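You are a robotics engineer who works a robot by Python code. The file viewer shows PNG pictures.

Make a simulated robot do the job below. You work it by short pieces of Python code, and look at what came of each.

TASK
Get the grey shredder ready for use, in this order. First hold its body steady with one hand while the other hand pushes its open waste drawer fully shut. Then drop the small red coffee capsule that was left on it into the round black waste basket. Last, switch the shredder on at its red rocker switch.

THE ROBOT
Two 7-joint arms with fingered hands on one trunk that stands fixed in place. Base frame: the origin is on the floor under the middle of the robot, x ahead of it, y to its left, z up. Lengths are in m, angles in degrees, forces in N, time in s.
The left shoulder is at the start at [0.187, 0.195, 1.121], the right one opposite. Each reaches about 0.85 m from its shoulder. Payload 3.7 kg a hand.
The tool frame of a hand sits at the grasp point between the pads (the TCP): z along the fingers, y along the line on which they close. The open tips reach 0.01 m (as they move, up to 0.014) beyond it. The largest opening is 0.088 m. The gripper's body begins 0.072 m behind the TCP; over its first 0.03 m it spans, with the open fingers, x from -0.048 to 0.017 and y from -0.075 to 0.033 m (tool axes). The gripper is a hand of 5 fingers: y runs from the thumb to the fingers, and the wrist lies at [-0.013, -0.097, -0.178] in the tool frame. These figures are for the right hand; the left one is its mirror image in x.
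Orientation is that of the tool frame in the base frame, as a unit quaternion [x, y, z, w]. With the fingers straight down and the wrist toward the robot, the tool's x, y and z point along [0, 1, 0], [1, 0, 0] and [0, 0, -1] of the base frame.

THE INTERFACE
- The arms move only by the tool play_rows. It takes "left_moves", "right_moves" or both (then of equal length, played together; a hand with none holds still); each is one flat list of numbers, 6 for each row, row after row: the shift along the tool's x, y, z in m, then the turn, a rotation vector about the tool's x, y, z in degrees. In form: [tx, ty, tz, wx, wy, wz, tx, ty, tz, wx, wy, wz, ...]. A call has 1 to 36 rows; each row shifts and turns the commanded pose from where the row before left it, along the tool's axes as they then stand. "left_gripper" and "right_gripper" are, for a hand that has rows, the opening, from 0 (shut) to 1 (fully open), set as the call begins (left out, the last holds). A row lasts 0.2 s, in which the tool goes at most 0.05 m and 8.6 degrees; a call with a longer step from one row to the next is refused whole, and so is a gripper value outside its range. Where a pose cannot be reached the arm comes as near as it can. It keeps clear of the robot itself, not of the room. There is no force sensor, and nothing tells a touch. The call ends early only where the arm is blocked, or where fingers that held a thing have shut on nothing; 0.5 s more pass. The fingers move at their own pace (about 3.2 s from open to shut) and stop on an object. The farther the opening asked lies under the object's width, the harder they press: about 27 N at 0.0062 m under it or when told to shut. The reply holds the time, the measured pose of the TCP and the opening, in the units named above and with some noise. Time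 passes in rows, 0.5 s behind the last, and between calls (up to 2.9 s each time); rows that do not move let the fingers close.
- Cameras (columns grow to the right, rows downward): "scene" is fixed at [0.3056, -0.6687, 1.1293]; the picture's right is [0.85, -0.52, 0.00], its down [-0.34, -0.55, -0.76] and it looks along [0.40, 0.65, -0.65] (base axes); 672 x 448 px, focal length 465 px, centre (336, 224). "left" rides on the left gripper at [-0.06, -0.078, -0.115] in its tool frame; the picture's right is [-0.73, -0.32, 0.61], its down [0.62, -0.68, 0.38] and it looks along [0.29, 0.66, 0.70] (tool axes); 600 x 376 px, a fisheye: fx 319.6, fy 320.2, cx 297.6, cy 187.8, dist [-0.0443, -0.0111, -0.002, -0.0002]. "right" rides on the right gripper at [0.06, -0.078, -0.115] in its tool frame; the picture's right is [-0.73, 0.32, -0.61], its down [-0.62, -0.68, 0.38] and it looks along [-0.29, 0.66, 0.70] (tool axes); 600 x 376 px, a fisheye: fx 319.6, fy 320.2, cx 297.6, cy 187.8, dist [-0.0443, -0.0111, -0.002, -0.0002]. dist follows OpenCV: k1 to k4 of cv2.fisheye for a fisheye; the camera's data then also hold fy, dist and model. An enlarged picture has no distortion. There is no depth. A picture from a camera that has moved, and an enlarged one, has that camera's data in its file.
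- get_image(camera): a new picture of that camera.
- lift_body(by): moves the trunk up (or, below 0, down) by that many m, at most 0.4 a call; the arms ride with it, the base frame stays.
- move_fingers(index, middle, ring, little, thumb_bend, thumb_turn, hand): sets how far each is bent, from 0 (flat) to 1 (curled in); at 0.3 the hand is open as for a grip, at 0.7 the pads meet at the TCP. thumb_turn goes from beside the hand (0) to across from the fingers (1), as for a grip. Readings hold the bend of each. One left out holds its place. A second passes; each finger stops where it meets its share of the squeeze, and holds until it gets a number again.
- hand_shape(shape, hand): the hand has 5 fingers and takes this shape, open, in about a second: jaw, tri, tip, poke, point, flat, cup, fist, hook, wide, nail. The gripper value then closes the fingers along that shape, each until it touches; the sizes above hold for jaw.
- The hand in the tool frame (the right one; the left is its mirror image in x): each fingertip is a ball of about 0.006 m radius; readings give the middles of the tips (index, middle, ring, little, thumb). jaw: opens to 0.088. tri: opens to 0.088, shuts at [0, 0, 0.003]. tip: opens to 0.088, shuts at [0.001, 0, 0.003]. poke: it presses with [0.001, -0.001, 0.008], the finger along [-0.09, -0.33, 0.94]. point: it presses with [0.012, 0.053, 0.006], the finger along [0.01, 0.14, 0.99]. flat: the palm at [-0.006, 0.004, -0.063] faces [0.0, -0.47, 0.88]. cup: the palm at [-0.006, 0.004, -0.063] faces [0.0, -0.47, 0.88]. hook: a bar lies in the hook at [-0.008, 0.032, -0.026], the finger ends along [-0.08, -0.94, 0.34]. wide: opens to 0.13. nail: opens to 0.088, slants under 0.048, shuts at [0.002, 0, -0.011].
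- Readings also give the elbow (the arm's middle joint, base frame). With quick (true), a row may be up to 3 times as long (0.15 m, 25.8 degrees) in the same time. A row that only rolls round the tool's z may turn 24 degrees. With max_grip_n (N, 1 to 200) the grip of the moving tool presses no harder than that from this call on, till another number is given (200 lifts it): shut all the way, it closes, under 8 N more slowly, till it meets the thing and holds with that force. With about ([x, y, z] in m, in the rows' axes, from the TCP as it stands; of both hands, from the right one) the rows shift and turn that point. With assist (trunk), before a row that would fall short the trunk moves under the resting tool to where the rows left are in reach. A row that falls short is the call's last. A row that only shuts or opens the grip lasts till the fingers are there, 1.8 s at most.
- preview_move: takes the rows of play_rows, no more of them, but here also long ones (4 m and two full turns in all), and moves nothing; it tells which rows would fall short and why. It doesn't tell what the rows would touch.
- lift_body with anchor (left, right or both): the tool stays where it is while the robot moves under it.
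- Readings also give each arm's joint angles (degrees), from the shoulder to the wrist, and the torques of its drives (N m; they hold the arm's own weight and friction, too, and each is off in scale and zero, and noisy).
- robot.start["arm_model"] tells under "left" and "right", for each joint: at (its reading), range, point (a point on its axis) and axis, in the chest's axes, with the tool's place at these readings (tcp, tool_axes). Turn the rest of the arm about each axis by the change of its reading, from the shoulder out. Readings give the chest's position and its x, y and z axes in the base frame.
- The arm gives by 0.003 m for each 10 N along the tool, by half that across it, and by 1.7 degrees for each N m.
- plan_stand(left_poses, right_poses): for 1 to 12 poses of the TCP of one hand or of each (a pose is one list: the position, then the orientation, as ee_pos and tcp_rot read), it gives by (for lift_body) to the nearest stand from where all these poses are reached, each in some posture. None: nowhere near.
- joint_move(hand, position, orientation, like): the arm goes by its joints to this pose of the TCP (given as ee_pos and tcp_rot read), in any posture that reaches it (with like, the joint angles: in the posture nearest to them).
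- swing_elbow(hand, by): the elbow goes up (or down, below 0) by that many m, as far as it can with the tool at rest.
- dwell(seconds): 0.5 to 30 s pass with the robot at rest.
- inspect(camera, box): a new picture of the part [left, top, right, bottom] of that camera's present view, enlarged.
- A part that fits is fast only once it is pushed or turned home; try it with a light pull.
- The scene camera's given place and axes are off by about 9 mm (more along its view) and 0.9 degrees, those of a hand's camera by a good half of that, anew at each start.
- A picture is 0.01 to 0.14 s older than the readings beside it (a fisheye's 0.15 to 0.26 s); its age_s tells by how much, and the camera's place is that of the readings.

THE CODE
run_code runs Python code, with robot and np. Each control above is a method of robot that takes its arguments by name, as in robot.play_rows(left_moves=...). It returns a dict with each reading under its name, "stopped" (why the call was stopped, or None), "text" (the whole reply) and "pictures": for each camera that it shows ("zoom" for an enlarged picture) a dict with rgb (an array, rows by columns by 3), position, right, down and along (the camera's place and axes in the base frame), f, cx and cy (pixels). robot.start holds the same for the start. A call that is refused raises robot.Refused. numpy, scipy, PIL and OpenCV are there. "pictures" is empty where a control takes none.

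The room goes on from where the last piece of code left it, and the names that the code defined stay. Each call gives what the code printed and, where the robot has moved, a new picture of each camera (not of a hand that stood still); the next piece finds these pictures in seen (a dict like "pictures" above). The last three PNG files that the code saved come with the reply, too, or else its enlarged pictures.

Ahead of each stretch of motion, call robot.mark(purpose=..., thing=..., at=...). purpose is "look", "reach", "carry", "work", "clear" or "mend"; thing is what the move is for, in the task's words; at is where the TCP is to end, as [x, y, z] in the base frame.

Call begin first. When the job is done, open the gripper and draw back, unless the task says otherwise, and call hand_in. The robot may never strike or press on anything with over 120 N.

Request:
begin()

```text
The code runs in /workdir/runs/start0.
time: 0.0
left_ee_pos: [0.5637, 0.0797, 0.8438]
left_tcp_rot: [0.707, 0.707, 0.0, 0.0]
left_width: 0.0879
left_shape: jaw
left_bend: [0.3, 0.3, 0.3, 0.3, 0.3, 0.97]
left_fingertips: [[-0.0048, 0.0495, 0.0014], [0.0092, 0.0501, 0.0036], [0.0237, 0.0505, -0.0001], [0.0364, 0.048, -0.0159], [-0.0005, -0.0499, 0.0017]]
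left_joint angles: [41.0, 7.2, -26.1, 132.5, -4.5, -108.1, 25.4]
left_joint torques: [9.63, -0.85, 0.65, 5.09, -0.13, 0.38, -0.03]
left_elbow: [0.2883, 0.2213, 0.8026]
right_ee_pos: [0.4595, -0.3462, 0.8332]
right_tcp_rot: [0.706, 0.708, -0.001, 0.0]
right_width: 0.0876
right_shape: jaw
right_bend: [0.3, 0.3, 0.3, 0.3, 0.3, 0.97]
right_fingertips: [[0.0051, 0.0488, 0.0014], [-0.0089, 0.0504, 0.0029], [-0.024, 0.0504, 0.0002], [-0.0361, 0.0487, -0.0163], [0.0003, -0.0498, 0.0013]]
right_joint angles: [-21.4, 58.4, 34.8, 142.6, 43.7, -63.4, 33.6]
right_joint torques: [1.04, 7.43, 5.35, 3.25, -0.24, 0.44, -0.02]
right_elbow: [0.0836, -0.4872, 0.9981]
trunk travel left (down, up): [-0.145, 0.271]
chest position: [0.1695, -0.0007, 1.1297]
chest axes: [[0.8857, 0.0003, -0.4642], [-0.0004, 1.0, 0.0], [0.4642, 0.0002, 0.8857]]
at 0 s; pictures: scene, right, left
```

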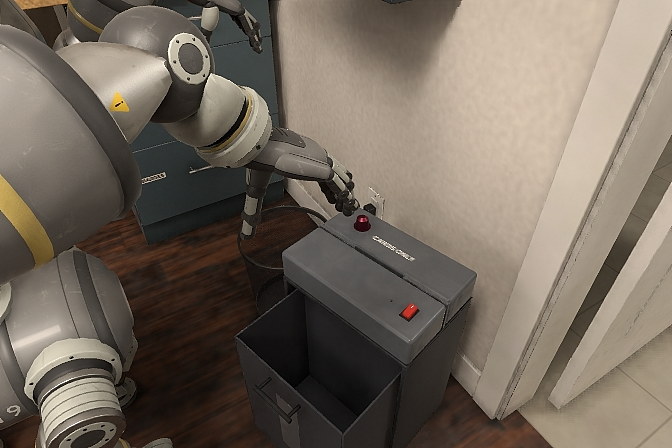

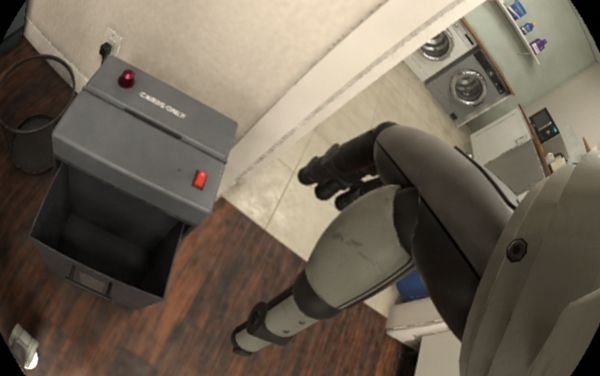

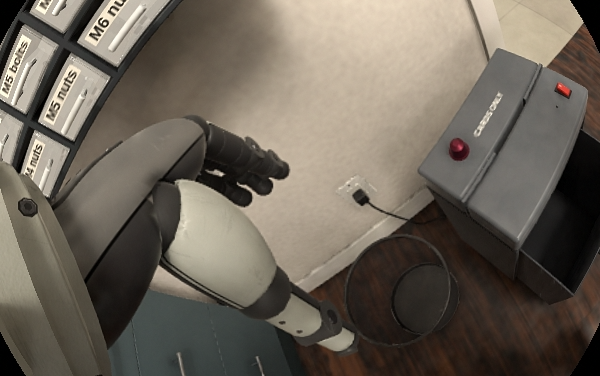

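```python
import json
print(robot.start.keys())
for k,v in robot.start['pictures'].items():
    print(k,{a:(b if a!='rgb' else b.shape) for a,b in v.items()})
print(json.dumps(robot.start['arm_model']))
z=robot.inspect(camera='scene',box=[220,180,500,448])
print({a:(b if a!='rgb' else b.shape) for a,b in z['pictures']['zoom'].items()})
```

```text
dict_keys(['stopped', 'text', 'time', 'left_ee_pos', 'left_tcp_rot', 'left_width', 'left_shape', 'left_bend', 'left_fingertips', 'left_joint angles', 'left_joint torques', 'left_elbow', 'right_ee_pos', 'right_tcp_rot', 'right_width', 'right_shape', 'right_bend', 'right_fingertips', 'right_joint angles', 'right_joint torques', 'right_elbow', 'trunk travel left (down, up)', 'chest position', 'chest axes', 'pictures', 'arm_model'])
scene {'position': array([ 0.3056, -0.6687,  1.1293]), 'right': array([ 0.8514, -0.5245,  0.    ]), 'down': array([-0.3415, -0.5544, -0.759 ]), 'along': array([ 0.3981,  0.6462, -0.6511]), 'f': 465.3, 'cx': 336.0, 'cy': 224.0, 'age_s': 0.045, 'rgb': (448, 672, 3)}
right {'position': array([ 0.3808, -0.2861,  0.9462]), 'right': array([ 0.3255, -0.7249,  0.6071]), 'down': array([-0.6799, -0.6256, -0.3825]), 'along': array([ 0.6571, -0.2884, -0.6966]), 'f': 319.6, 'cx': 297.6, 'cy': 187.8, 'fy': 320.2, 'dist': array([-0.0443, -0.0111, -0.002 , -0.0002]), 'model': 'fisheye', 'age_s': 0.223, 'rgb': (376, 600, 3)}
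left {'position': array([0.4859, 0.0206, 0.9584]), 'right': array([-0.323 , -0.7262, -0.607 ]), 'down': array([-0.6816,  0.6233, -0.3832]), 'along': array([ 0.6565,  0.29  , -0.6963]), 'f': 319.6, 'cx': 297.6, 'cy': 187.8, 'fy': 320.2, 'dist': array([-0.0443, -0.0111, -0.002 , -0.0002]), 'model': 'fisheye', 'age_s': 0.219, 'rgb': (376, 600, 3)}
{"left": {"at": [40.98, 7.19, -26.13, 132.48, -4.47, -108.09, 25.35], "range": [[-66.0, 170.0], [-23.0, 147.0], [-147.0, 147.0], [2.0, 144.0], [-164.0, 164.0], [-115.0, 115.0], [-172.0, 172.0]], "point": [[0.02, 0.125, 0.0], [0.02, 0.195, 0.0], [0.085, 0.2075, -0.0748], [0.258, 0.2235, -0.2328], [0.2954, 0.1775, -0.1489], [0.3136, 0.0925, 0.041], [0.3633, 0.0925, 0.0175]], "axis": [[0.0, -1.0, 0.0], [0.7549, 0.0, 0.6558], [-0.6507, -0.1252, 0.749], [-0.2588, -0.8907, -0.3737], [-0.0871, 0.4068, -0.9094], [-0.183, -0.9038, -0.3868], [-0.9038, -0.0002, 0.428]], "slides": [false, false, false, false, false, false, false], "tcp": [0.4819, 0.0799, -0.0715], "tool_axes": [[-0.0003, 1.0, -0.0002], [0.8857, 0.0003, 0.4642], [0.4642, 0.0, -0.8857]]}, "right": {"at": [-21.35, 58.41, 34.78, 142.6, 43.7, -63.43, 33.58], "range": [[-66.0, 170.0], [-23.0, 147.0], [-147.0, 147.0], [2.0, 144.0], [-164.0, 164.0], [-115.0, 115.0], [-172.0, 172.0]], "point": [[0.02, -0.125, 0.0], [0.02, -0.195, 0.0], [0.001, -0.2801, -0.0487], [-0.0152, -0.4875, -0.1577], [0.0749, -0.4614, -0.1157], [0.226, -0.358, -0.0153], [0.2757, -0.358, -0.0388]], "axis": [[0.0, -1.0, 0.0], [-0.9314, 0.0, 0.3641], [-0.1907, -0.8519, -0.4878], [-0.2766, -0.4302, 0.8593], [0.7235, 0.4953, 0.4808], [0.2371, -0.8325, 0.5008], [0.9035, -0.0006, -0.4286]], "slides": [false, false, false, false, false, false, false], "tcp": [0.3943, -0.3455, -0.1279], "tool_axes": [[0.0, 1.0, -0.0013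], [0.886, 0.0006, 0.4636], [0.4636, -0.0012, -0.886]]}}
{'position': array([ 0.3056, -0.6687,  1.1293]), 'right': array([ 0.8514, -0.5245,  0.    ]), 'down': array([-0.3415, -0.5544, -0.759 ]), 'along': array([ 0.3981,  0.6462, -0.6511]), 'f': 777.8, 'cx': 295.9, 'cy': 73.6, 'age_s': 0.045, 'rgb': (448, 672, 3)}
at 0 s; pictures: 002_zoom.png
```

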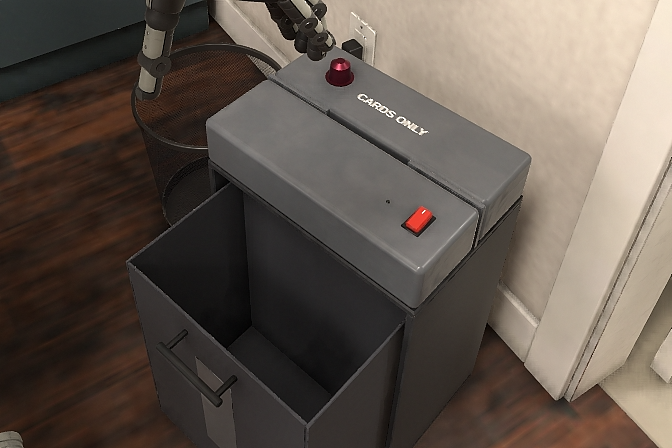

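```python
import cv2
from PIL import Image
from scipy.spatial.transform import Rotation as Rot
S0=robot.start['pictures']
zs=z['pictures']['zoom']
def ray(c,u,v):
    if c.get('model')=='fisheye':
        K=np.array([[c['f'],0,c['cx']],[0,c['fy'],c['cy']],[0,0,1]])
        p=cv2.fisheye.undistortPoints(np.array([[[u,v]]],float),K,np.array(c['dist'],float))[0,0]
    else:
        p=[(u-c['cx'])/c['f'],(v-c['cy'])/c.get('fy',c['f'])]
    d=p[0]*np.array(c['right'])+p[1]*np.array(c['down'])+np.array(c['along'])
    return np.array(c['position']),d/np.linalg.norm(d)
def tri(*obs):
    A=np.zeros((3,3));b=np.zeros(3);rs=[ray(*o) for o in obs]
    for o,d in rs:
        M=np.eye(3)-np.outer(d,d);A+=M;b+=M@o
    p=np.linalg.solve(A,b)
    return p,[float(np.linalg.norm(np.cross(p-o,d))) for o,d in rs]
def onz(c,u,v,zz):
    o,d=ray(c,u,v);return o+d*(zz-o[2])/d[2]
def proj(c,P):
    P=np.atleast_2d(P)-np.array(c['position'])
    q=np.stack([P@np.array(c['right']),P@np.array(c['down']),P@np.array(c['along'])],1)
    if c.get('model')=='fisheye':
        r=np.hypot(q[:,0],q[:,1]);th=np.arctan2(r,q[:,2]);k=c['dist']
        td=th*(1+k[0]*th**2+k[1]*th**4+k[2]*th**6+k[3]*th**8)
        return np.stack([c['cx']+c['f']*td*q[:,0]/r,c['cy']+c['fy']*td*q[:,1]/r],1)
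    return np.stack([c['cx']+c['f']*q[:,0]/q[:,2],c['cy']+c.get('fy',c['f'])*q[:,1]/q[:,2]],1)
np.set_printoptions(precision=4,suppress=True)
zr=robot.inspect(camera='right',box=[0,40,270,320])['pictures']['zoom']
zl=robot.inspect(camera='left',box=[330,30,600,360])['pictures']['zoom']
for v in (zr,zl): print({a:(b if a!='rgb' else b.shape) for a,b in v.items()})
```

```text
{'position': array([ 0.3808, -0.2861,  0.9462]), 'right': array([ 0.3255, -0.7249,  0.6071]), 'down': array([-0.6799, -0.6256, -0.3825]), 'along': array([ 0.6571, -0.2884, -0.6966]), 'f': 204.1, 'cx': 437.4, 'cy': 437.4, 'age_s': 0.223, 'rgb': (600, 600, 3)}
{'position': array([0.4859, 0.0206, 0.9584]), 'right': array([-0.323 , -0.7262, -0.607 ]), 'down': array([-0.6816,  0.6233, -0.3832]), 'along': array([ 0.6565,  0.29  , -0.6963]), 'f': 139.9, 'cx': 299.8, 'cy': 299.8, 'age_s': 0.219, 'rgb': (600, 600, 3)}
at 0 s; pictures: 003_zoom.png, 004_zoom.png
```

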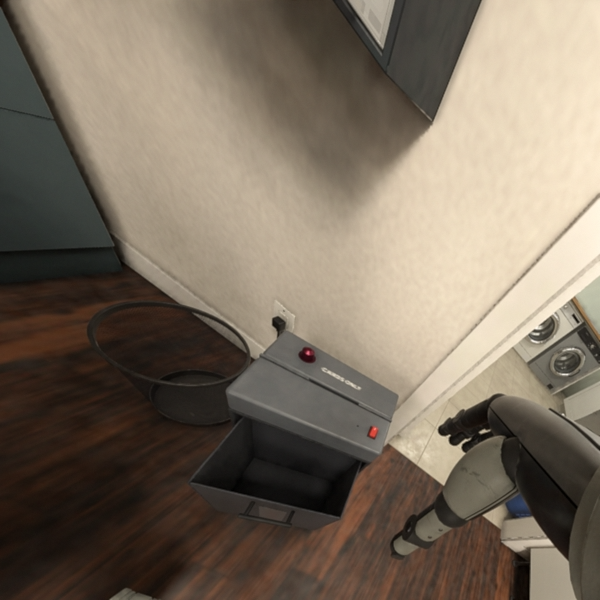

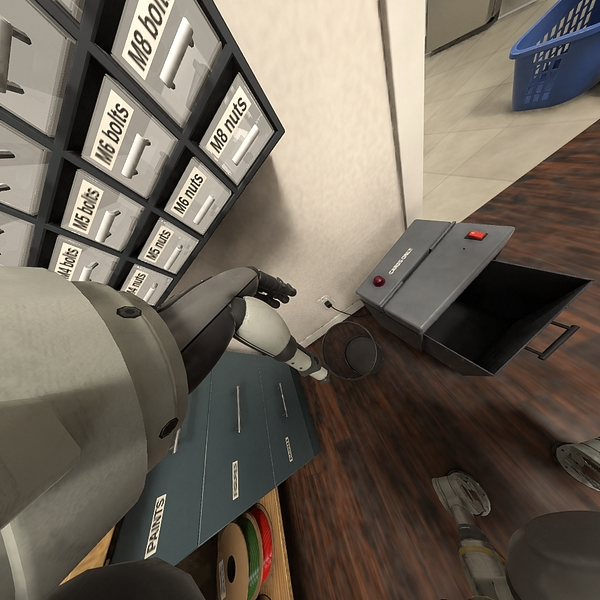

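```python
zr_w,zl_w=zr,zl
zr=robot.inspect(camera='right',box=[60,60,240,240])['pictures']['zoom']
zl=robot.inspect(camera='left',box=[430,60,580,230])['pictures']['zoom']
zs2=robot.inspect(camera='scene',box=[275,195,485,375])['pictures']['zoom']
for v in (zr,zl,zs2): print({a:(b if a!='rgb' else b.shape) for a,b in v.items()})
```

```text
{'position': array([ 0.3808, -0.2861,  0.9462]), 'right': array([ 0.3255, -0.7249,  0.6071]), 'down': array([-0.6799, -0.6256, -0.3825]), 'along': array([ 0.6571, -0.2884, -0.6966]), 'f': 678.9, 'cx': 724.5, 'cy': 421.6, 'age_s': 0.223, 'rgb': (600, 600, 3)}
{'position': array([0.4859, 0.0206, 0.9584]), 'right': array([-0.323 , -0.7262, -0.607 ]), 'down': array([-0.6816,  0.6233, -0.3832]), 'along': array([ 0.6565,  0.29  , -0.6963]), 'f': 552.4, 'cx': -247.2, 'cy': 435.3, 'age_s': 0.219, 'rgb': (600, 600, 3)}
{'position': array([ 0.3056, -0.6687,  1.1293]), 'right': array([ 0.8514, -0.5245,  0.    ]), 'down': array([-0.3415, -0.5544, -0.759 ]), 'along': array([ 0.3981,  0.6462, -0.6511]), 'f': 1158.0, 'cx': 226.5, 'cy': 72.2, 'age_s': 0.045, 'rgb': (448, 672, 3)}
at 0 s; pictures: 005_zoom.png, 006_zoom.png, 007_zoom.png
```

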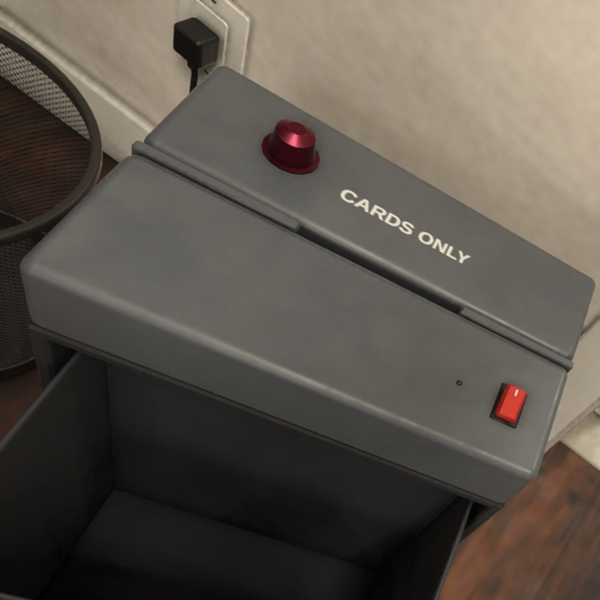

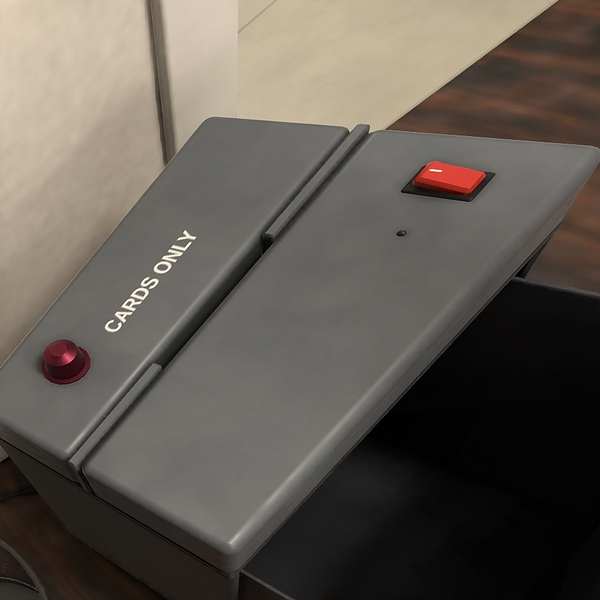

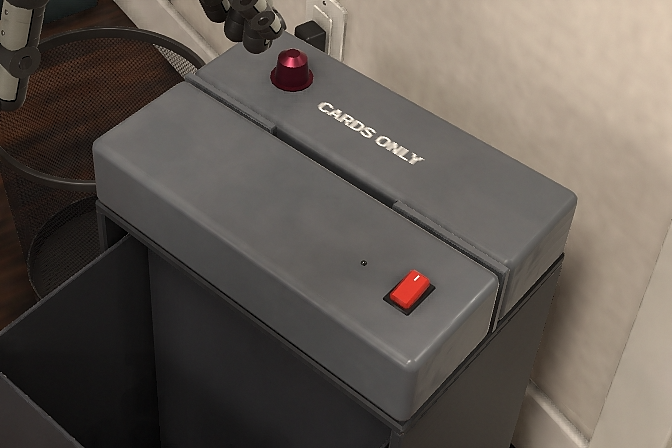

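```python
F={
'led':[(zr,459.5,382.5),(zl,401.5,233.5),(zs2,363.5,263)],
'mark':[(zr,516.5,393.5),(zl,435,172),(zs2,416.5,277.5)],
'captop':[(zr,294.5,131),(zl,60,351),(zs2,292.5,56)],
'C':[(zr,347,197),(zl,114,326),(zs2,325,108)],
'Y':[(zr,463,259),(zl,188,236),(zs2,418,160)],
'FL':[(zr,24,266),(zl,230,547),(zs2,96,145)],
'FR':[(zr,535,474),(zl,597,150),(zs2,411,365)],
'BR':[(zr,593,281),(zl,210,119),(zs2,574,195)],
'slotL':[(zr,298,228),(zl,157,366),(zs2,274,127)],
'slotR':[(zr,463,309),(zl,268,236),(zs2,396,204)],
}
for k,o in F.items():
    p,e=tri(*o);print(k,p,np.round(e,4), [tri(o[i],o[j])[0] for i,j in((0,1),(0,2),(1,2))])
```

```text
led [ 0.6704 -0.2678  0.4932] [0.0065 0.0077 0.0036] [array([ 0.6768, -0.272 ,  0.483 ]), array([ 0.6611, -0.271 ,  0.5015]), array([ 0.6724, -0.2657,  0.4958])]
mark [ 0.6875 -0.3036  0.5032] [0.007  0.0076 0.0033] [array([ 0.6944, -0.309 ,  0.4923]), array([ 0.6782, -0.3062,  0.5108]), array([ 0.6897, -0.3013,  0.5057])]
captop [ 0.7402 -0.0737  0.5143] [0.0085 0.0087 0.0039] [array([ 0.7486, -0.0742,  0.503 ]), array([ 0.727 , -0.0826,  0.5244]), array([ 0.7414, -0.0725,  0.5196])]
C [ 0.742  -0.1198  0.4912] [0.0085 0.0089 0.0038] [array([ 0.7504, -0.1213,  0.4798]), array([ 0.7295, -0.127 ,  0.501 ]), array([ 0.7436, -0.1182,  0.4961])]
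Y [ 0.7681 -0.2061  0.4911] [0.0086 0.0085 0.0031] [array([ 0.7759, -0.2091,  0.4807]), array([ 0.758 , -0.2098,  0.4972]), array([ 0.77  , -0.2044,  0.4955])]
FL [ 0.5655 -0.0562  0.4853] [0.0072 0.0076 0.0045] [array([ 0.5696, -0.0564,  0.4733]), array([ 0.5538, -0.0704,  0.5049]), array([ 0.5677, -0.0547,  0.4894])]
FR [ 0.6467 -0.3516  0.4918] [0.0054 0.0072 0.0037] [array([ 0.6529, -0.3575,  0.4818]), array([ 0.6387, -0.3532,  0.499 ]), array([ 0.6487, -0.3495,  0.4933])]
BR [ 0.8469 -0.2952  0.4904] [0.0078 0.009  0.0029] [array([ 0.8561, -0.2995,  0.4814]), array([ 0.8379, -0.2969,  0.4935]), array([ 0.8486, -0.2936,  0.4942])]
slotL [ 0.6946 -0.1167  0.4891] [0.0088 0.0078 0.0047] [array([ 0.7032, -0.1185,  0.4742]), array([ 0.6794, -0.1279,  0.5058]), array([ 0.6961, -0.1142,  0.4941])]
slotR [ 0.7272 -0.2328  0.4903] [0.0068 0.008  0.0037] [array([ 0.7349, -0.2364,  0.48  ]), array([ 0.7167, -0.2368,  0.4983]), array([ 0.7288, -0.2308,  0.4934])]
at 0 s; pictures: none, as the robot has not moved
```

```python
zr2=robot.inspect(camera='right',box=[20,170,190,320])['pictures']['zoom']
zs3=robot.inspect(camera='scene',box=[225,280,435,448])['pictures']['zoom']
zl2=robot.inspect(camera='left',box=[335,220,475,360])['pictures']['zoom']
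```

```text
at 0 s; pictures: 008_zoom.png, 009_zoom.png, 010_zoom.png
```

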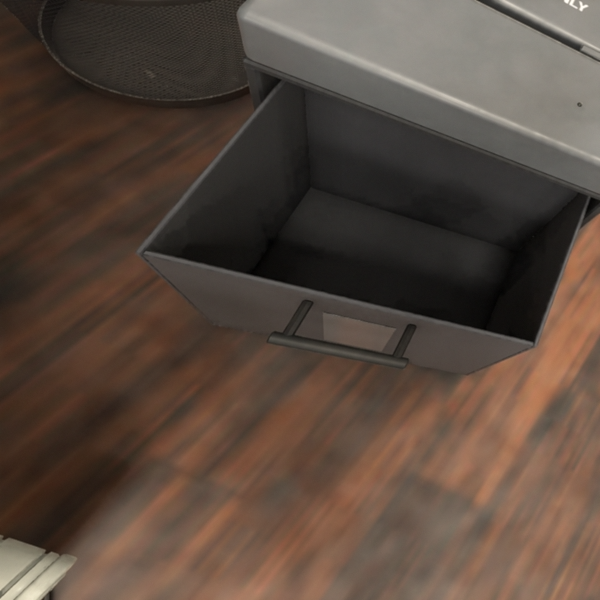

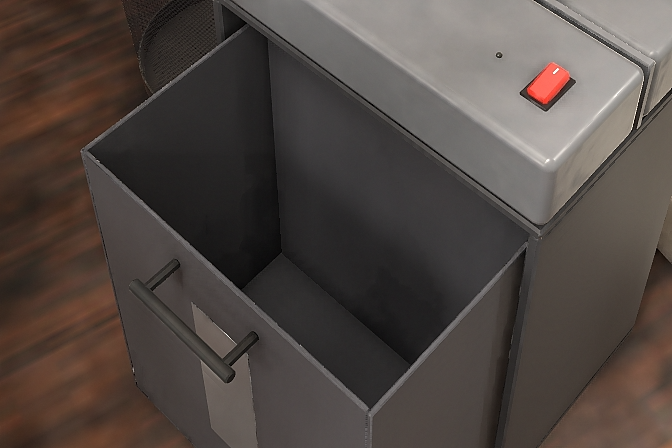

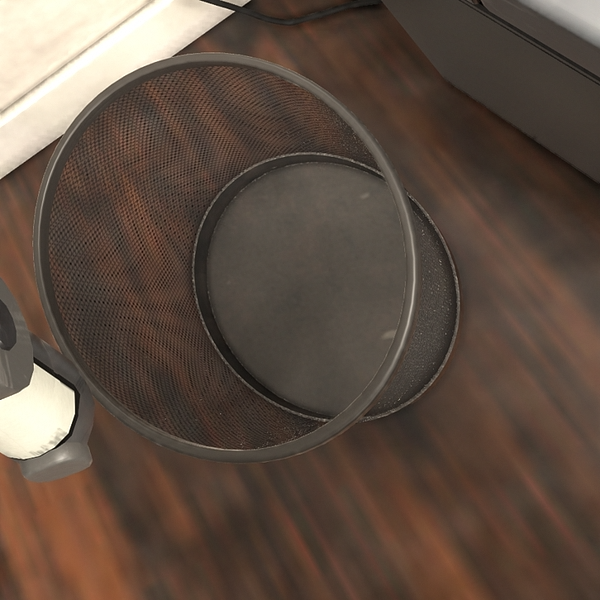

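```python
zs4=robot.inspect(camera='scene',box=[225,150,395,263])['pictures']['zoom']
zl3=robot.inspect(camera='left',box=[490,150,600,330])['pictures']['zoom']
zr3=robot.inspect(camera='right',box=[0,10,150,190])['pictures']['zoom']
```

```text
at 0 s; pictures: 011_zoom.png, 012_zoom.png, 013_zoom.png
```

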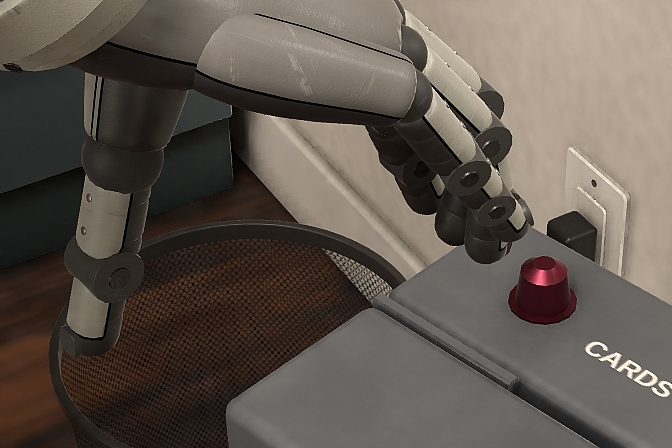

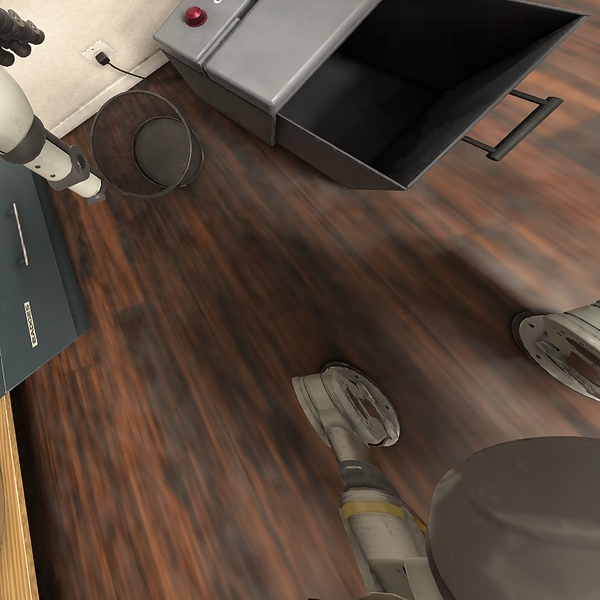

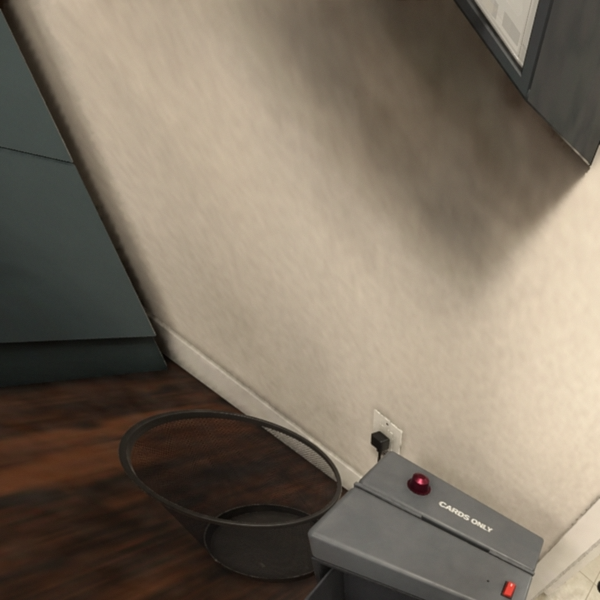

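```python
from scipy.optimize import least_squares
def tag(c,name,st):
    c['cam']=name
    if name!='scene':
        c['Rt']=Rot.from_quat(st[name+'_tcp_rot']).as_matrix()
    else: c['Rt']=np.eye(3)
    return c
st0=robot.start
for c in (zs,zs2,zs3,zs4,S0['scene']): tag(c,'scene',st0)
for c in (zr,zr2,zr3,zr_w,S0['right']): tag(c,'right',st0)
for c in (zl,zl2,zl3,zl_w,S0['left']): tag(c,'left',st0)
F.update({
'dFL':[(zr2,140,252),(zs3,83,151),(zl3,408,189)],
'dFR':[(zr2,535,347),(zs3,370,415),(zl3,588,15)],
'hL':[(zr2,270,338),(zs3,134,285),(zl3,494,157)],
'hR':[(zr2,407,363),(zs3,229,376),(zl3,556,100)],
'pL':[(zr2,308,303),(zs3,176,264)],
'pR':[(zr2,412,327),(zs3,253,337)],
'screw':[(zs4,594,183),(zr3,387.5,425)],
'cab':[(zr_w,432,124),(zl_w,284,130)],
})
def tipw(st,h,i):
    return np.array(st[h+'_ee_pos'])+Rot.from_quat(st[h+'_tcp_rot']).apply(st[h+'_fingertips'][i])
print([proj(zs4,tipw(st0,'right',i)) for i in range(5)])
print([proj(S0['right'],tipw(st0,'right',i)) for i in range(5)])
print([proj(S0['left'],tipw(st0,'left',i)) for i in range(5)])
print([proj(S0['scene'],tipw(st0,'left',i)) for i in range(5)])
CAL={k:np.zeros(6) for k in('scene','right','left')}
def cor(c,cal=None):
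    x=(cal or CAL)[c['cam']];d=dict(c)
    dR=Rot.from_rotvec(c['Rt']@x[3:]).as_matrix()
    d['position']=np.array(c['position'])+c['Rt']@x[:3]
    for a in('right','down','along'): d[a]=dR@np.array(c[a])
    return d
KN=[]
def BA(F,flat=(),verbose=True):
    names=list(F);P0=np.array([tri(*F[n])[0] for n in names])
    def un(x): return {k:x[6*i:6*i+6] for i,k in enumerate(('scene','right','left'))},x[18:].reshape(-1,3)
    def res(x):
        cal,P=un(x);r=[]
        for n,p in zip(names,P):
            for c,u,v in F[n]:
                sg=max(0.8,c['f']*0.0012)*(3 if n in('FL','FR','BR','C','Y','slotL','slotR') else 1)
                r+=list((proj(cor(c,cal),p)[0]-[u,v])/sg)
        for c,u,v,p,sg in KN: r+=list((proj(cor(c,cal),p)[0]-[u,v])/sg)
        for k,s in(('scene',1),('right',.55),('left',.55)):
            r+=list(cal[k][:3]/(0.006*s))+list(cal[k][3:]/(np.radians(.55)*s))
        for g in flat:
            zz=np.array([P[names.index(n)][2] for n in g]);r+=list((zz-zz.mean())/0.001)
        return np.array(r)
    s=least_squares(res,np.r_[np.zeros(18),P0.ravel()],x_scale=0.01)
    cal,P=un(s.x);cov=np.linalg.inv(s.jac.T@s.jac);sd=np.sqrt(np.diag(cov))[18:].reshape(-1,3)
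    if verbose:
        print('cost',s.cost,len(s.fun),len(s.x))
        for k in cal: print(k,cal[k][:3],np.degrees(cal[k][3:]))
        for n,p,d in zip(names,P,sd): print(n,p,d,[np.round(proj(cor(c,cal),p)[0]-[u,v],1).tolist() for c,u,v in F[n]])
    return cal,dict(zip(names,P))
FLAT=[('led','C','Y'),('FL','FR','BR'),('dFL','dFR'),('hL','hR','pL','pR')]
CAL,PT=BA(F,FLAT)
```

```text
[array([[441.3233, 198.4348]]), array([[474.9196, 228.9482]]), array([[507.1293, 252.1145]]), array([[530.3301, 228.6817]]), array([[104.5552, 339.8206]])]
[array([[318.5204, 172.5439]]), array([[334.5411, 187.1899]]), array([[354.9303, 201.2796]]), array([[388.255, 205.775]]), array([[256.5042, 341.4665]])]
[array([[279.6439, 172.7686]]), array([[264.8159, 188.9809]]), array([[243.6987, 201.3329]]), array([[210.8467, 207.9375]]), array([[344.7074, 341.7742]])]
[array([[260.5126,  47.5234]]), array([[257.552 ,  46.2262]]), array([[254.0581,  41.4653]]), array([[248.6613,  30.2535]]), array([[203.1685,  58.587 ]])]
cost 19.659423864989904 130 72
scene [ 0.0036 -0.0036  0.0005] [-0.26    0.0335 -0.0867]
right [ 0.0006  0.0044 -0.0036] [-0.0789  0.28    0.3088]
left [ 0.0005 -0.0055  0.0037] [-0.0421  0.0039 -0.0087]
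led [ 0.6744 -0.2694  0.4881] [0.0039 0.0029 0.0056] [[0.1, 0.3], [-0.1, 0.2], [0.1, -0.3]]
mark [ 0.6916 -0.3058  0.4979] [0.004  0.003  0.0055] [[0.1, -0.4], [0.1, 0.1], [-0.2, 0.7]]
captop [ 0.7452 -0.0739  0.5094] [0.0044 0.0031 0.0055] [[0.7, -0.5], [0.4, 1.0], [0.1, -0.3]]
C [ 0.7462 -0.1204  0.4875] [0.0047 0.0032 0.0057] [[0.8, -1.3], [1.1, 0.8], [-0.5, -1.2]]
Y [ 0.772  -0.2074  0.4875] [0.0049 0.0031 0.0057] [[1.4, -1.6], [1.0, 0.7], [-1.8, -0.7]]
FL [ 0.5677 -0.0561  0.4847] [0.0033 0.0032 0.0058] [[0.0, -1.0], [1.0, -0.6], [-2.0, -2.6]]
FR [ 0.6507 -0.3546  0.4853] [0.0039 0.0034 0.0058] [[-0.5, 1.4], [-0.6, 0.0], [1.2, 0.9]]
BR [ 0.8528 -0.2981  0.4851] [0.0058 0.0034 0.0058] [[1.5, -0.5], [0.7, 1.8], [0.8, -0.8]]
slotL [ 0.6996 -0.1173  0.4827] [0.0044 0.0031 0.0063] [[-0.5, -0.8], [0.2, -0.3], [0.8, 2.4]]
slotR [ 0.7318 -0.2344  0.4853] [0.0046 0.0031 0.0062] [[0.1, 0.2], [0.1, 0.2], [0.6, -0.9]]
dFL [ 0.4281 -0.1086  0.3705] [0.003  0.0031 0.0068] [[-0.4, 0.8], [-0.2, -0.1], [-0.6, -1.3]]
dFR [ 0.5033 -0.3819  0.3697] [0.0033 0.0034 0.0068] [[-0.1, -0.9], [-0.1, 0.4], [0.4, 0.1]]
hL [ 0.4203 -0.2069  0.3384] [0.0031 0.0029 0.0071] [[0.6, -0.0], [-0.6, -0.6], [-0.1, 1.0]]
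hR [ 0.4471 -0.3004  0.3385] [0.0031 0.0031 0.0072] [[-1.1, 0.4], [1.1, 0.5], [-0.1, -1.3]]
pL [ 0.4523 -0.2077  0.3383] [0.0032 0.003  0.0072] [[0.1, 0.1], [-0.2, -0.4]]
pR [ 0.4731 -0.2843  0.3384] [0.0032 0.0031 0.0072] [[-0.1, 0.1], [0.4, -0.2]]
screw [0.941  0.1409 0.3453] [0.0109 0.0094 0.0126] [[-0.5, 1.0], [0.2, -0.4]]
cab [ 0.8899 -0.0815  0.9131] [0.0061 0.0031 0.0029] [[-0.9, 0.5], [-1.0, -0.8]]
at 0 s; pictures: none, as the robot has not moved
```

```python
F['cab']=[(zr_w,385,70),(zl_w,284,130)]
CAL,PT=BA(F,FLAT,verbose=False);print('cab',PT['cab'],PT['led'])
rim=[(zl2,u,v) for u,v in[(200,60),(100,102),(41,250),(62,345),(130,422),(240,456),(340,424),(398,345),(411,250),(375,152),(300,83)]]+[(zs4,u,v) for u,v in[(250,226),(160,245),(340,243),(390,275),(56,360),(75,420)]]+[(zr3,u,v) for u,v in[(124,450),(200,414),(280,428),(338,485),(250,527),(170,500)]]
def cres(x):
    return [np.linalg.norm(onz(cor(c),u,v,x[2])[:2]-x[:2])-x[3] for c,u,v in rim]
s=least_squares(cres,[.75,.2,.3,.12]);print('basket',s.x,np.round(s.fun,3));BASK=s.x
w=PT['dFR']-PT['dFL'];w2=PT['FR']-PT['FL'];w3=PT['BR']-PT['FR']
print(np.degrees([np.arctan2(w[0],-w[1]),np.arctan2(w2[0],-w2[1]),np.arctan2(w3[1],w3[0])]))
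yaw=15.5
D=np.array([np.cos(np.radians(yaw)),np.sin(np.radians(yaw)),0]);L=np.array([-D[1],D[0],0]);Z=np.array([0,0,1.])
O=(PT['FL']+PT['FR'])/2;O[2]=0
def loc(p): return np.array([(p-O)@D,(p-O)@L,p[2]])
def W(a,b,c): return O+a*D+b*L+c*Z
for k,p in PT.items(): print(k,loc(p))
R0=Rot.from_matrix(np.array([[0,1,0],[1,0,0],[0,0,-1.]]).T)
def ori(yaw,tilt=0,roll=0):
    # tilt>0: fingers point forward
    return Rot.from_euler('z',yaw,degrees=True)*Rot.from_euler('x',roll,degrees=True)*Rot.from_euler('y',-tilt,degrees=True)*R0
def pose(p,R): return [float(a) for a in list(p)+list(R.as_quat())]
for t in (0,15,30,45):
    print(t,robot.plan_stand(right_poses=[pose(W(-.24,0,.32),ori(yaw,t)),pose(W(-.06,0,.32),ori(yaw,t))])['text'])
print(robot.plan_stand(left_poses=[pose(W(.055,.08,.495),ori(-40)),pose(PT['captop'],ori(-20)),pose([BASK[0],BASK[1],.33],ori(0))])['text'])
zsw=robot.inspect(camera='scene',box=[385,292,435,330])['pictures']['zoom']
zsw2=robot.inspect(camera='left',box=[545,72,582,112])['pictures']['zoom']
```

```text
cab [ 0.7876 -0.0564  0.9193] [ 0.6719 -0.2679  0.4939]
basket [0.6813 0.1904 0.2891 0.1239] [ 0.     0.    -0.001  0.002  0.001  0.     0.001  0.     0.    -0.
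 -0.     0.002 -0.001  0.    -0.001 -0.001  0.002  0.    -0.002  0.001
 -0.001  0.003 -0.006]
[15.4396 15.6455 15.7647]
led [ 0.0455 -0.0785  0.4939]
mark [ 0.0524 -0.1179  0.5033]
captop [0.1632 0.0898 0.5171]
C [0.1529 0.045  0.4938]
Y [ 0.1547 -0.0448  0.4936]
FL [-0.0004  0.1536  0.4909]
FR [ 0.0004 -0.1536  0.4913]
BR [ 0.2079 -0.1526  0.4912]
slotL [0.1088 0.0604 0.49  ]
slotR [ 0.1092 -0.06    0.4916]
dFL [-0.1477  0.1398  0.3784]
dFR [-0.148  -0.141   0.3777]
hL [-0.181   0.0479  0.347 ]
hR [-0.1801 -0.0485  0.3471]
pL [-0.1507  0.0387  0.3468]
pR [-0.151  -0.0398  0.3469]
screw [0.4077 0.2438 0.356 ]
cab [0.2134 0.0943 0.9193]
0 by: None
15 by: None
30 by: None
45 by: None
by: -0.1
at 0 s; pictures: scene, 019_zoom.png, 020_zoom.png
```

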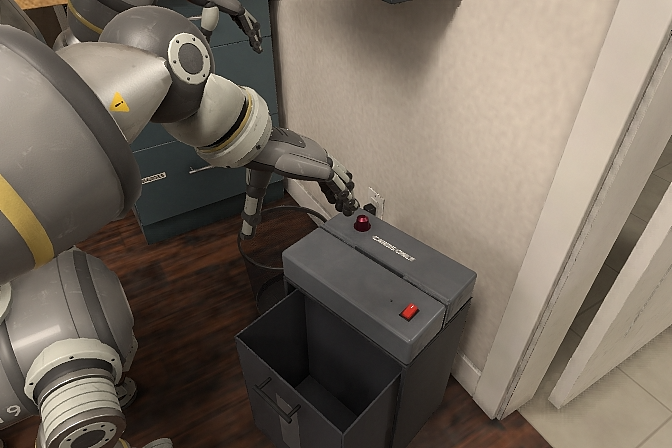

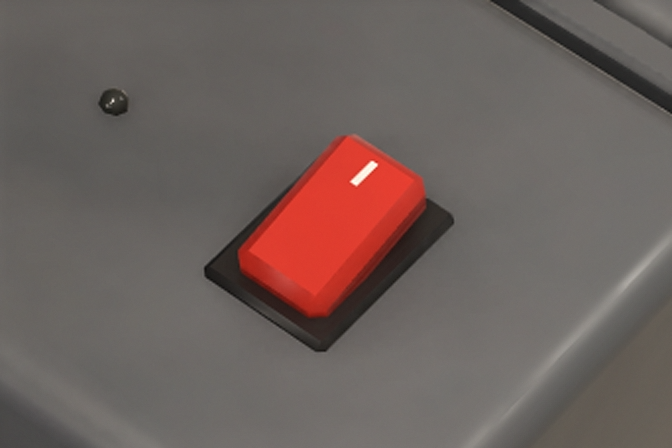

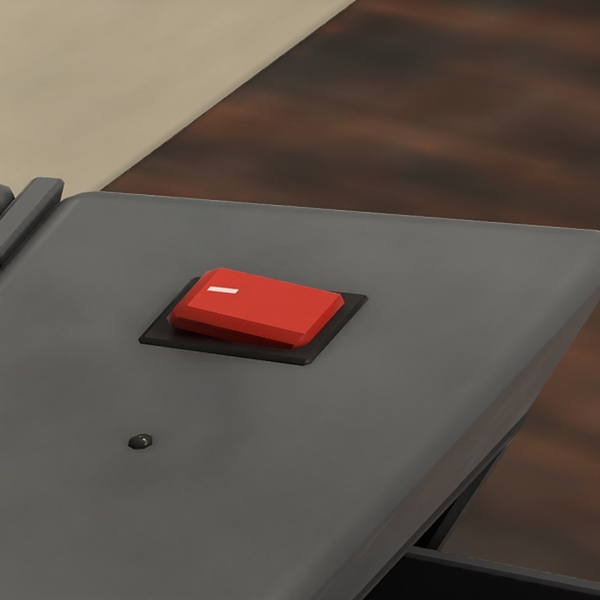

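```python
for a,zz in((-.24,.32),(-.24,.35),(-.19,.35),(-.06,.32),(-.06,.35),(0,.35)):
    print(a,zz,[(t,robot.plan_stand(right_poses=[pose(W(a,0,zz),ori(yaw,t))])['by']) for t in (-15,0,15,30,45)])
```

```text
-0.24 0.32 [(-15, None), (0, None), (15, None), (30, None), (45, None)]
-0.24 0.35 [(-15, 0.0), (0, None), (15, None), (30, None), (45, None)]
-0.19 0.35 [(-15, None), (0, None), (15, None), (30, None), (45, None)]
-0.06 0.32 [(-15, None), (0, None), (15, None), (30, None), (45, None)]
-0.06 0.35 [(-15, None), (0, None), (15, None), (30, None), (45, None)]
0 0.35 [(-15, None), (0, None), (15, None), (30, None), (45, None)]
at 0 s; pictures: scene
```

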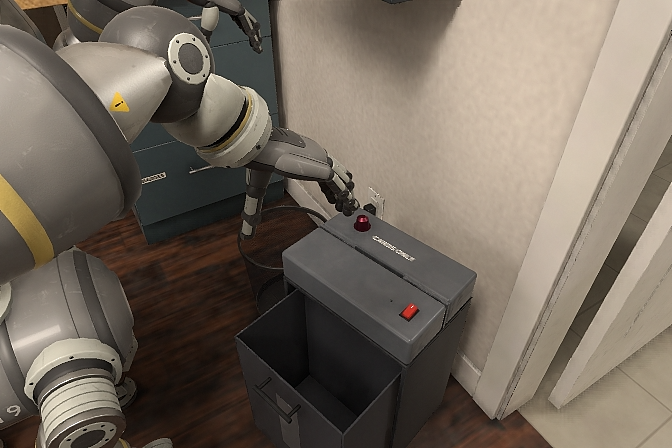

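```python
AM=robot.start['arm_model']
def fk(h,q,full=False):
    m=AM[h];R=np.eye(3);t=np.zeros(3);pts=[];axs=[]
    for i in range(7):
        p=np.array(m['point'][i]);a=np.array(m['axis'][i]);a/=np.linalg.norm(a)
        pts.append(R@p+t);axs.append(R@a)
        Ri=Rot.from_rotvec(a*np.radians(q[i]-m['at'][i])).as_matrix()
        t=t+R@(p-Ri@p);R=R@Ri
    P=R@np.array(m['tcp'])+t;T=R@np.array(m['tool_axes']).T
    return (P,T,np.array(pts),np.array(axs)) if full else (P,T)
def chest(st): return np.array(st['chest position']),np.array(st['chest axes']).T
def cur(st,h): return np.array(st[h+'_ee_pos']),Rot.from_quat(st[h+'_tcp_rot'])
def rows(p0,R0_,poses):
    out=[]
    for p,R in poses:
        out+=list(R0_.inv().apply(p-p0))+list((R0_.inv()*R).as_rotvec(degrees=True));p0,R0_=p,R
    return [float(x) for x in out]
p,R=cur(st0,'right')
print(robot.preview_move(right_moves=rows(p,R,[(W(-.24,0,.5),ori(yaw,0)),(W(-.24,0,.33),ori(yaw,0))]))['text'])
print(robot.preview_move(right_moves=rows(p,R,[(W(-.24,0,.5),ori(yaw,0)),(W(-.06,0,.33),ori(yaw,0))]))['text'])
for zz in(.45,.42,.39,.36,.33):
    print(zz,[robot.plan_stand(right_poses=[pose(W(a,0,zz),ori(yaw,0))])['by'] for a in(-.3,-.24,-.06)],[robot.plan_stand(left_poses=[pose(W(a,0,zz)*[1,-1,1],ori(-yaw,0))])['by'] for a in(-.3,-.24,-.06)])
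for h in('left','right'):
    P,T,pts,axs=fk(h,AM[h]['at'],True);cp,cR=chest(st0);print(pts@cR.T+cp,cR@P+cp)
```

```text
right hand would fall short: row 2 (row 2: the arm would meet the robot's body; short by 0.137 m and 0.0 degrees; no clear posture reaches the last pose from here; with assist the robot looks for a place from which the rows are in reach)
right fingertips at the last pose, as now bent (base frame): [[0.422, -0.25, 0.329], [0.427, -0.263, 0.328], [0.43, -0.276, 0.331], [0.432, -0.289, 0.347], [0.328, -0.281, 0.329]]
right hand would fall short: row 2 (row 2: the arm is stretched; short by 0.034 m and 0.0 degrees; the last pose is in reach with the trunk moved by -0.05 m; with assist the robot looks for a place from which the rows are in reach)
right fingertips at the last pose, as now bent (base frame): [[0.595, -0.202, 0.329], [0.6, -0.215, 0.328], [0.604, -0.229, 0.331], [0.605, -0.242, 0.347], [0.501, -0.233, 0.33]]
0.45 [None, None, 0.0] [None, None, -0.1]
0.42 [None, None, 0.0] [None, None, -0.1]
0.39 [None, None, None] [None, None, -0.1]
0.36 [None, None, None] [None, None, -0.1]
0.33 [None, None, None] [None, None, -0.1]
[[0.1872 0.1243 1.1204]
 [0.1871 0.1943 1.1204]
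 [0.21   0.2068 1.024 ]
 [0.2899 0.2228 0.8037]
 [0.3619 0.1769 0.8607]
 [0.4663 0.0919 1.0204]
 [0.4994 0.0919 0.9766]] [0.5631 0.0793 0.8427]
[[ 0.1873 -0.1257  1.1204]
 [ 0.1873 -0.1957  1.1204]
 [ 0.1479 -0.2808  1.0861]
 [ 0.083  -0.4882  0.9971]
 [ 0.1823 -0.4621  0.9925]
 [ 0.3627 -0.3586  1.0112]
 [ 0.3958 -0.3586  0.9674]] [ 0.4595 -0.3461  0.8334]
at 0 s; pictures: scene
```

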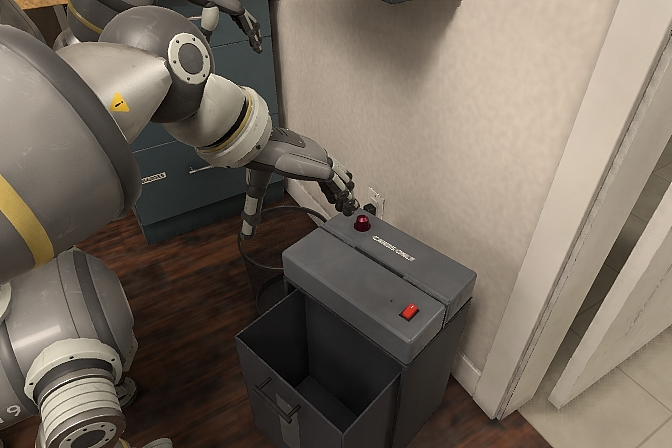

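```python
import re
def pv(h,poses,st=None):
    p,R=cur(st or ST,h)
    t=robot.preview_move(**{h+'_moves':rows(p,R,poses)})['text'].split('\n')[0]
    return t
def short(t):
    if 'fall short' not in t: return 'ok'
    m=re.search(r'\(row (\d+): ([^;]*); short by ([\d.]+)',t);return (m.group(1),m.group(2)[-9:],m.group(3)) if m else t
ST=st0
print(pv('right',[(W(-.24,0,.6),ori(yaw,0))]))
for yw in (15,45,75,105):
  for t in (-30,-20,-10,0,15):
    print(yw,t,[short(pv('right',[(W(a,0,.55),ori(yw,t)),(W(a,0,.33),ori(yw,t))])) for a in(-.26,-.23,-.20)])
Image.fromarray(S0['scene']['rgb']).crop((0,200,260,448)).resize((780,744),Image.LANCZOS).save('knee.png')
```

```text
every row is in reach
15 -30 ['ok', 'ok', 'ok']
15 -20 ['ok', 'ok', 'ok']
15 -10 [('2', "ot's body", '0.124'), 'ok', 'ok']
15 0 [('2', "ot's body", '0.138'), ('2', "ot's body", '0.134'), 'ok']
15 15 [('2', "ot's body", '0.164'), ('2', "ot's body", '0.164'), ('2', "ot's body", '0.163')]
45 -30 ['ok', 'ok', 'ok']
45 -20 ['ok', 'ok', 'ok']
45 -10 ['ok', 'ok', 'ok']
45 0 ['ok', 'ok', ('2', 'stretched', '0.008')]
45 15 [('2', 'stretched', '0.034'), ('2', 'stretched', '0.036'), ('2', 'stretched', '0.04')]
75 -30 ['ok', 'ok', 'ok']
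75 -20 ['ok', 'ok', 'ok']
75 -10 ['ok', 'ok', ('2', 'stretched', '0.007')]
75 0 [('2', 'stretched', '0.013'), ('2', 'stretched', '0.018'), ('2', 'stretched', '0.026')]
75 15 [('2', 'stretched', '0.055'), ('2', 'stretched', '0.06'), ('2', 'stretched', '0.067')]
105 -30 ['ok', 'ok', 'ok']
105 -20 ['ok', 'ok', 'ok']
105 -10 ['ok', ('2', 'stretched', '0.008'), ('2', 'stretched', '0.018')]
105 0 [('2', 'stretched', '0.024'), ('2', 'stretched', '0.033'), ('2', 'stretched', '0.043')]
105 15 [('2', 'stretched', '0.073'), ('2', 'stretched', '0.082'), ('2', 'stretched', '0.092')]
at 0 s; pictures: scene, knee.png
```

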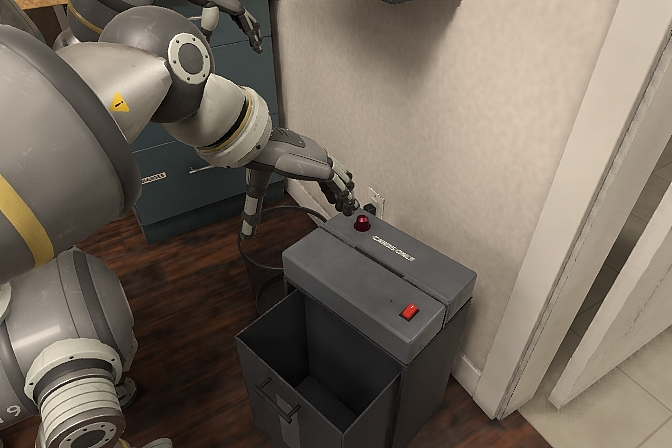

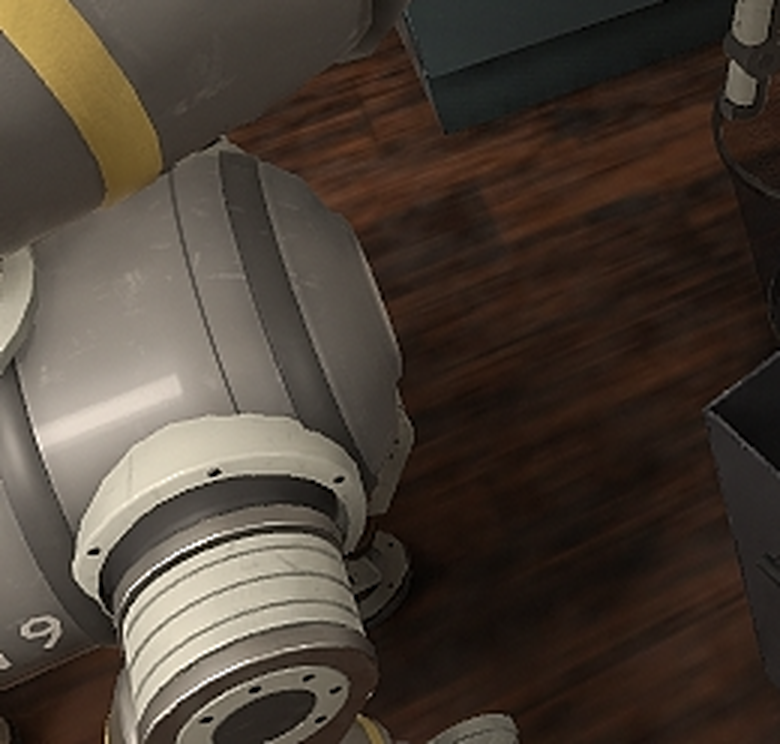

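```python
print([proj(cor(zs4),tipw(st0,'right',i))[0] for i in range(5)])
KN=[(zs4,u,v,tipw(st0,'right',i),5) for i,(u,v) in enumerate([(425,196),(457,226),(488,245),(514,226),(88,336)])]
CAL,PT=BA(F,FLAT,verbose=False)
for k in CAL: print(k,CAL[k][:3],np.degrees(CAL[k][3:]))
for k,p in PT.items(): print(k,loc(p))
p,R=cur(st0,'right')
def onx(c,u,v,x):
    o,d=ray(cor(c),u,v);o=R.inv().apply(o-p);d=R.inv().apply(d);return o+d*(x-o[0])/d[0]
for n,u,v,x in[('litMCP',412,95,-.038),('litPIP',468,180,-.045),('litDIP',498,212,-.043),('ringMCP',412,48,-.024),('ringPIP',492,148,-.031),('midPIP',484,103,-.012)]:
    print(n,onx(zs4,u,v,x))
zh=robot.inspect(camera='scene',box=[170,70,380,250])['pictures']['zoom']
zh2=robot.inspect(camera='scene',box=[170,0,282,75])['pictures']['zoom'];tag(zh2,'scene',st0)
print([proj(cor(zh2),tipw(st0,'left',i))[0] for i in range(5)])
```

```text
[array([424.4485, 194.9763]), array([457.8122, 225.5306]), array([489.6415, 248.6728]), array([512.1879, 224.991 ]), array([ 84.9612, 335.6853])]
scene [ 0.0031 -0.0028 -0.0009] [-0.0185 -0.0918  0.027 ]
right [ 0.0001  0.0008 -0.0053] [-0.4034  0.4093  0.183 ]
left [ 0.0006 -0.0022  0.0044] [ 0.3464 -0.2628  0.031 ]
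led [ 0.0455 -0.0788  0.4934]
mark [ 0.0525 -0.1182  0.5027]
captop [0.1635 0.0897 0.5166]
C [0.1532 0.0449 0.4932]
Y [ 0.155  -0.0451  0.4931]
FL [-0.0003  0.1537  0.4904]
FR [ 0.0004 -0.1539  0.4907]
BR [ 0.2082 -0.153   0.4907]
slotL [0.109  0.0603 0.4895]
slotR [ 0.1094 -0.0603  0.491 ]
dFL [-0.1478  0.1399  0.3777]
dFR [-0.1482 -0.1413  0.3769]
hL [-0.1813  0.0479  0.3462]
hR [-0.1804 -0.0486  0.3463]
pL [-0.1509  0.0387  0.346 ]
pR [-0.1512 -0.0399  0.3461]
screw [0.409  0.2442 0.3546]
cab [0.2138 0.0943 0.9194]
litMCP [-0.038   0.0194 -0.066 ]
litPIP [-0.045   0.0298 -0.0431]
litDIP [-0.043   0.0396 -0.0286]
ringMCP [-0.024   0.0278 -0.0676]
ringPIP [-0.031   0.0455 -0.0374]
midPIP [-0.012   0.0556 -0.0355]
[array([527.668 , 280.5601]), array([510.1872, 272.8419]), array([489.4859, 244.4139]), array([457.3   , 177.3909]), array([184.2914, 345.8349])]
at 0 s; pictures: 148_zoom.png, 149_zoom.png
```

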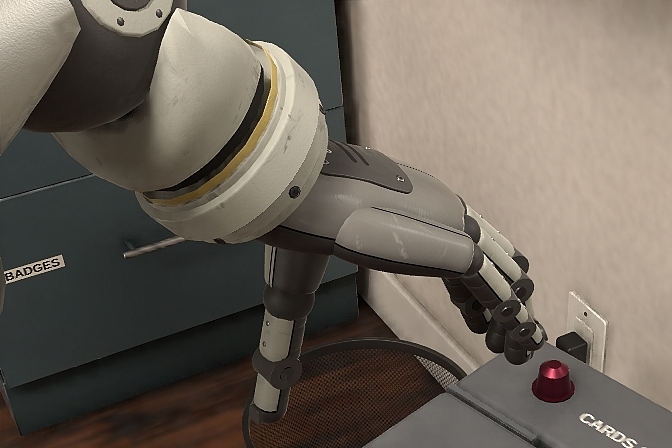

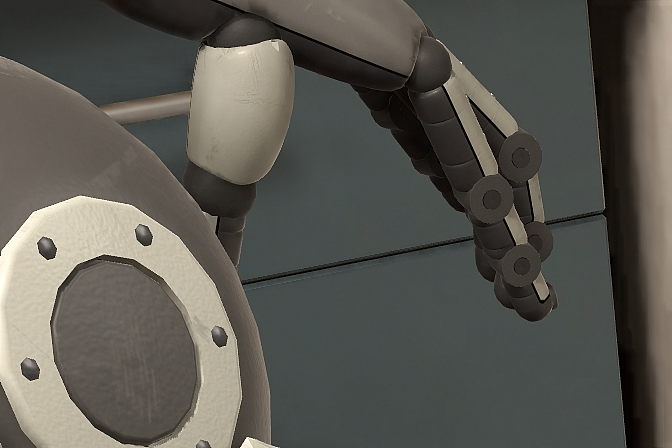

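```python
KN.append((zh2,534,302,tipw(st0,'left',0),7))
CAL,PT=BA(F,FLAT,verbose=False)
for k in CAL: print(k,CAL[k][:3],np.degrees(CAL[k][3:]))
for k in('led','captop','FL','hL','hR'): print(k,loc(PT[k]))
from scipy.spatial.transform import Slerp
from scipy.interpolate import PchipInterpolator
def path(p0,Ra,wps,n=None,step=.04,ang=7.):
    ps=np.array([p0]+[w[0] for w in wps]);Rs=Rot.concatenate([Ra]+[w[1] for w in wps])
    seg=[max(np.linalg.norm(ps[i+1]-ps[i])/step,np.degrees((Rs[i].inv()*Rs[i+1]).magnitude())/ang,1e-3) for i in range(len(wps))]
    s=np.r_[0,np.cumsum(seg)]
    if n is None: n=max(1,int(np.ceil(s[-1]*1.3)))
    t=np.linspace(0,1,n+1)[1:];u=np.clip((0.4*t+0.6*(3*t**2-2*t**3))*s[-1],0,s[-1])
    P=PchipInterpolator(s,ps)(u);Q=Slerp(s,Rs)(u)
    return [(P[i],Q[i]) for i in range(n)]
CMD={h:cur(st0,h) for h in('left','right')}
def plan(n=None,step=.04,**hw):
    if n is None: n=max(len(path(*CMD[h],w,step=step)) for h,w in hw.items())
    return {h+'_moves':rows(*CMD[h],path(*CMD[h],w,n=n)) for h,w in hw.items()}
def show(r):
    print('t',r['time'],'stopped',r['stopped'],'trunk',r.get('trunk travel left (down, up)'),r['chest position'])
    for h in('left','right'):
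        p,R=cur(r,h)
        print(h,p,'loc',loc(p),'err',p-CMD[h][0],np.round((R*CMD[h][1].inv()).as_rotvec(degrees=True),1),'w',r[h+'_width'],'bend',r[h+'_bend'])
        print('   q',r[h+'_joint angles'],'tau',r[h+'_joint torques'],'elbow',r[h+'_elbow'])
LOG=[]
def go(n=None,step=.04,kw={},**hw):
    global ST
    r=robot.play_rows(**plan(n,step,**hw),**kw)
    for h,w in hw.items(): CMD[h]=w[-1]
    ST=r;LOG.append(r);show(r);return r
RL=ori(-55);RR=ori(yaw,-18)
wl=[(W(.043,.08,.655),RL)];wr=[(W(-.25,.01,.60),RR)]
a=plan(left=wl,right=wr);print(len(a['left_moves'])/6)
print(robot.preview_move(**a)['text'])
```

```text
scene [ 0.0024 -0.0058 -0.0017] [ 0.2942 -0.1894  0.1119]
right [ 0.0005  0.0002 -0.0069] [-0.4623  0.5082  0.1741]
left [ 0.0014 -0.0025  0.0024] [ 0.306  -0.2071  0.0441]
led [ 0.0458 -0.0776  0.4953]
captop [0.1635 0.091  0.5191]
FL [-0.      0.155   0.4923]
hL [-0.1808  0.0493  0.348 ]
hR [-0.18   -0.0473  0.3481]
11.0
every row is in reach
left fingertips at the last pose, as now bent (base frame): [[0.65, -0.158, 0.652], [0.663, -0.151, 0.651], [0.674, -0.143, 0.654], [0.683, -0.134, 0.67], [0.598, -0.075, 0.653]]
right fingertips at the last pose, as now bent (base frame): [[0.406, -0.244, 0.584], [0.411, -0.257, 0.582], [0.415, -0.27, 0.585], [0.422, -0.282, 0.601], [0.317, -0.273, 0.615]]
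at 0 s; pictures: scene
```

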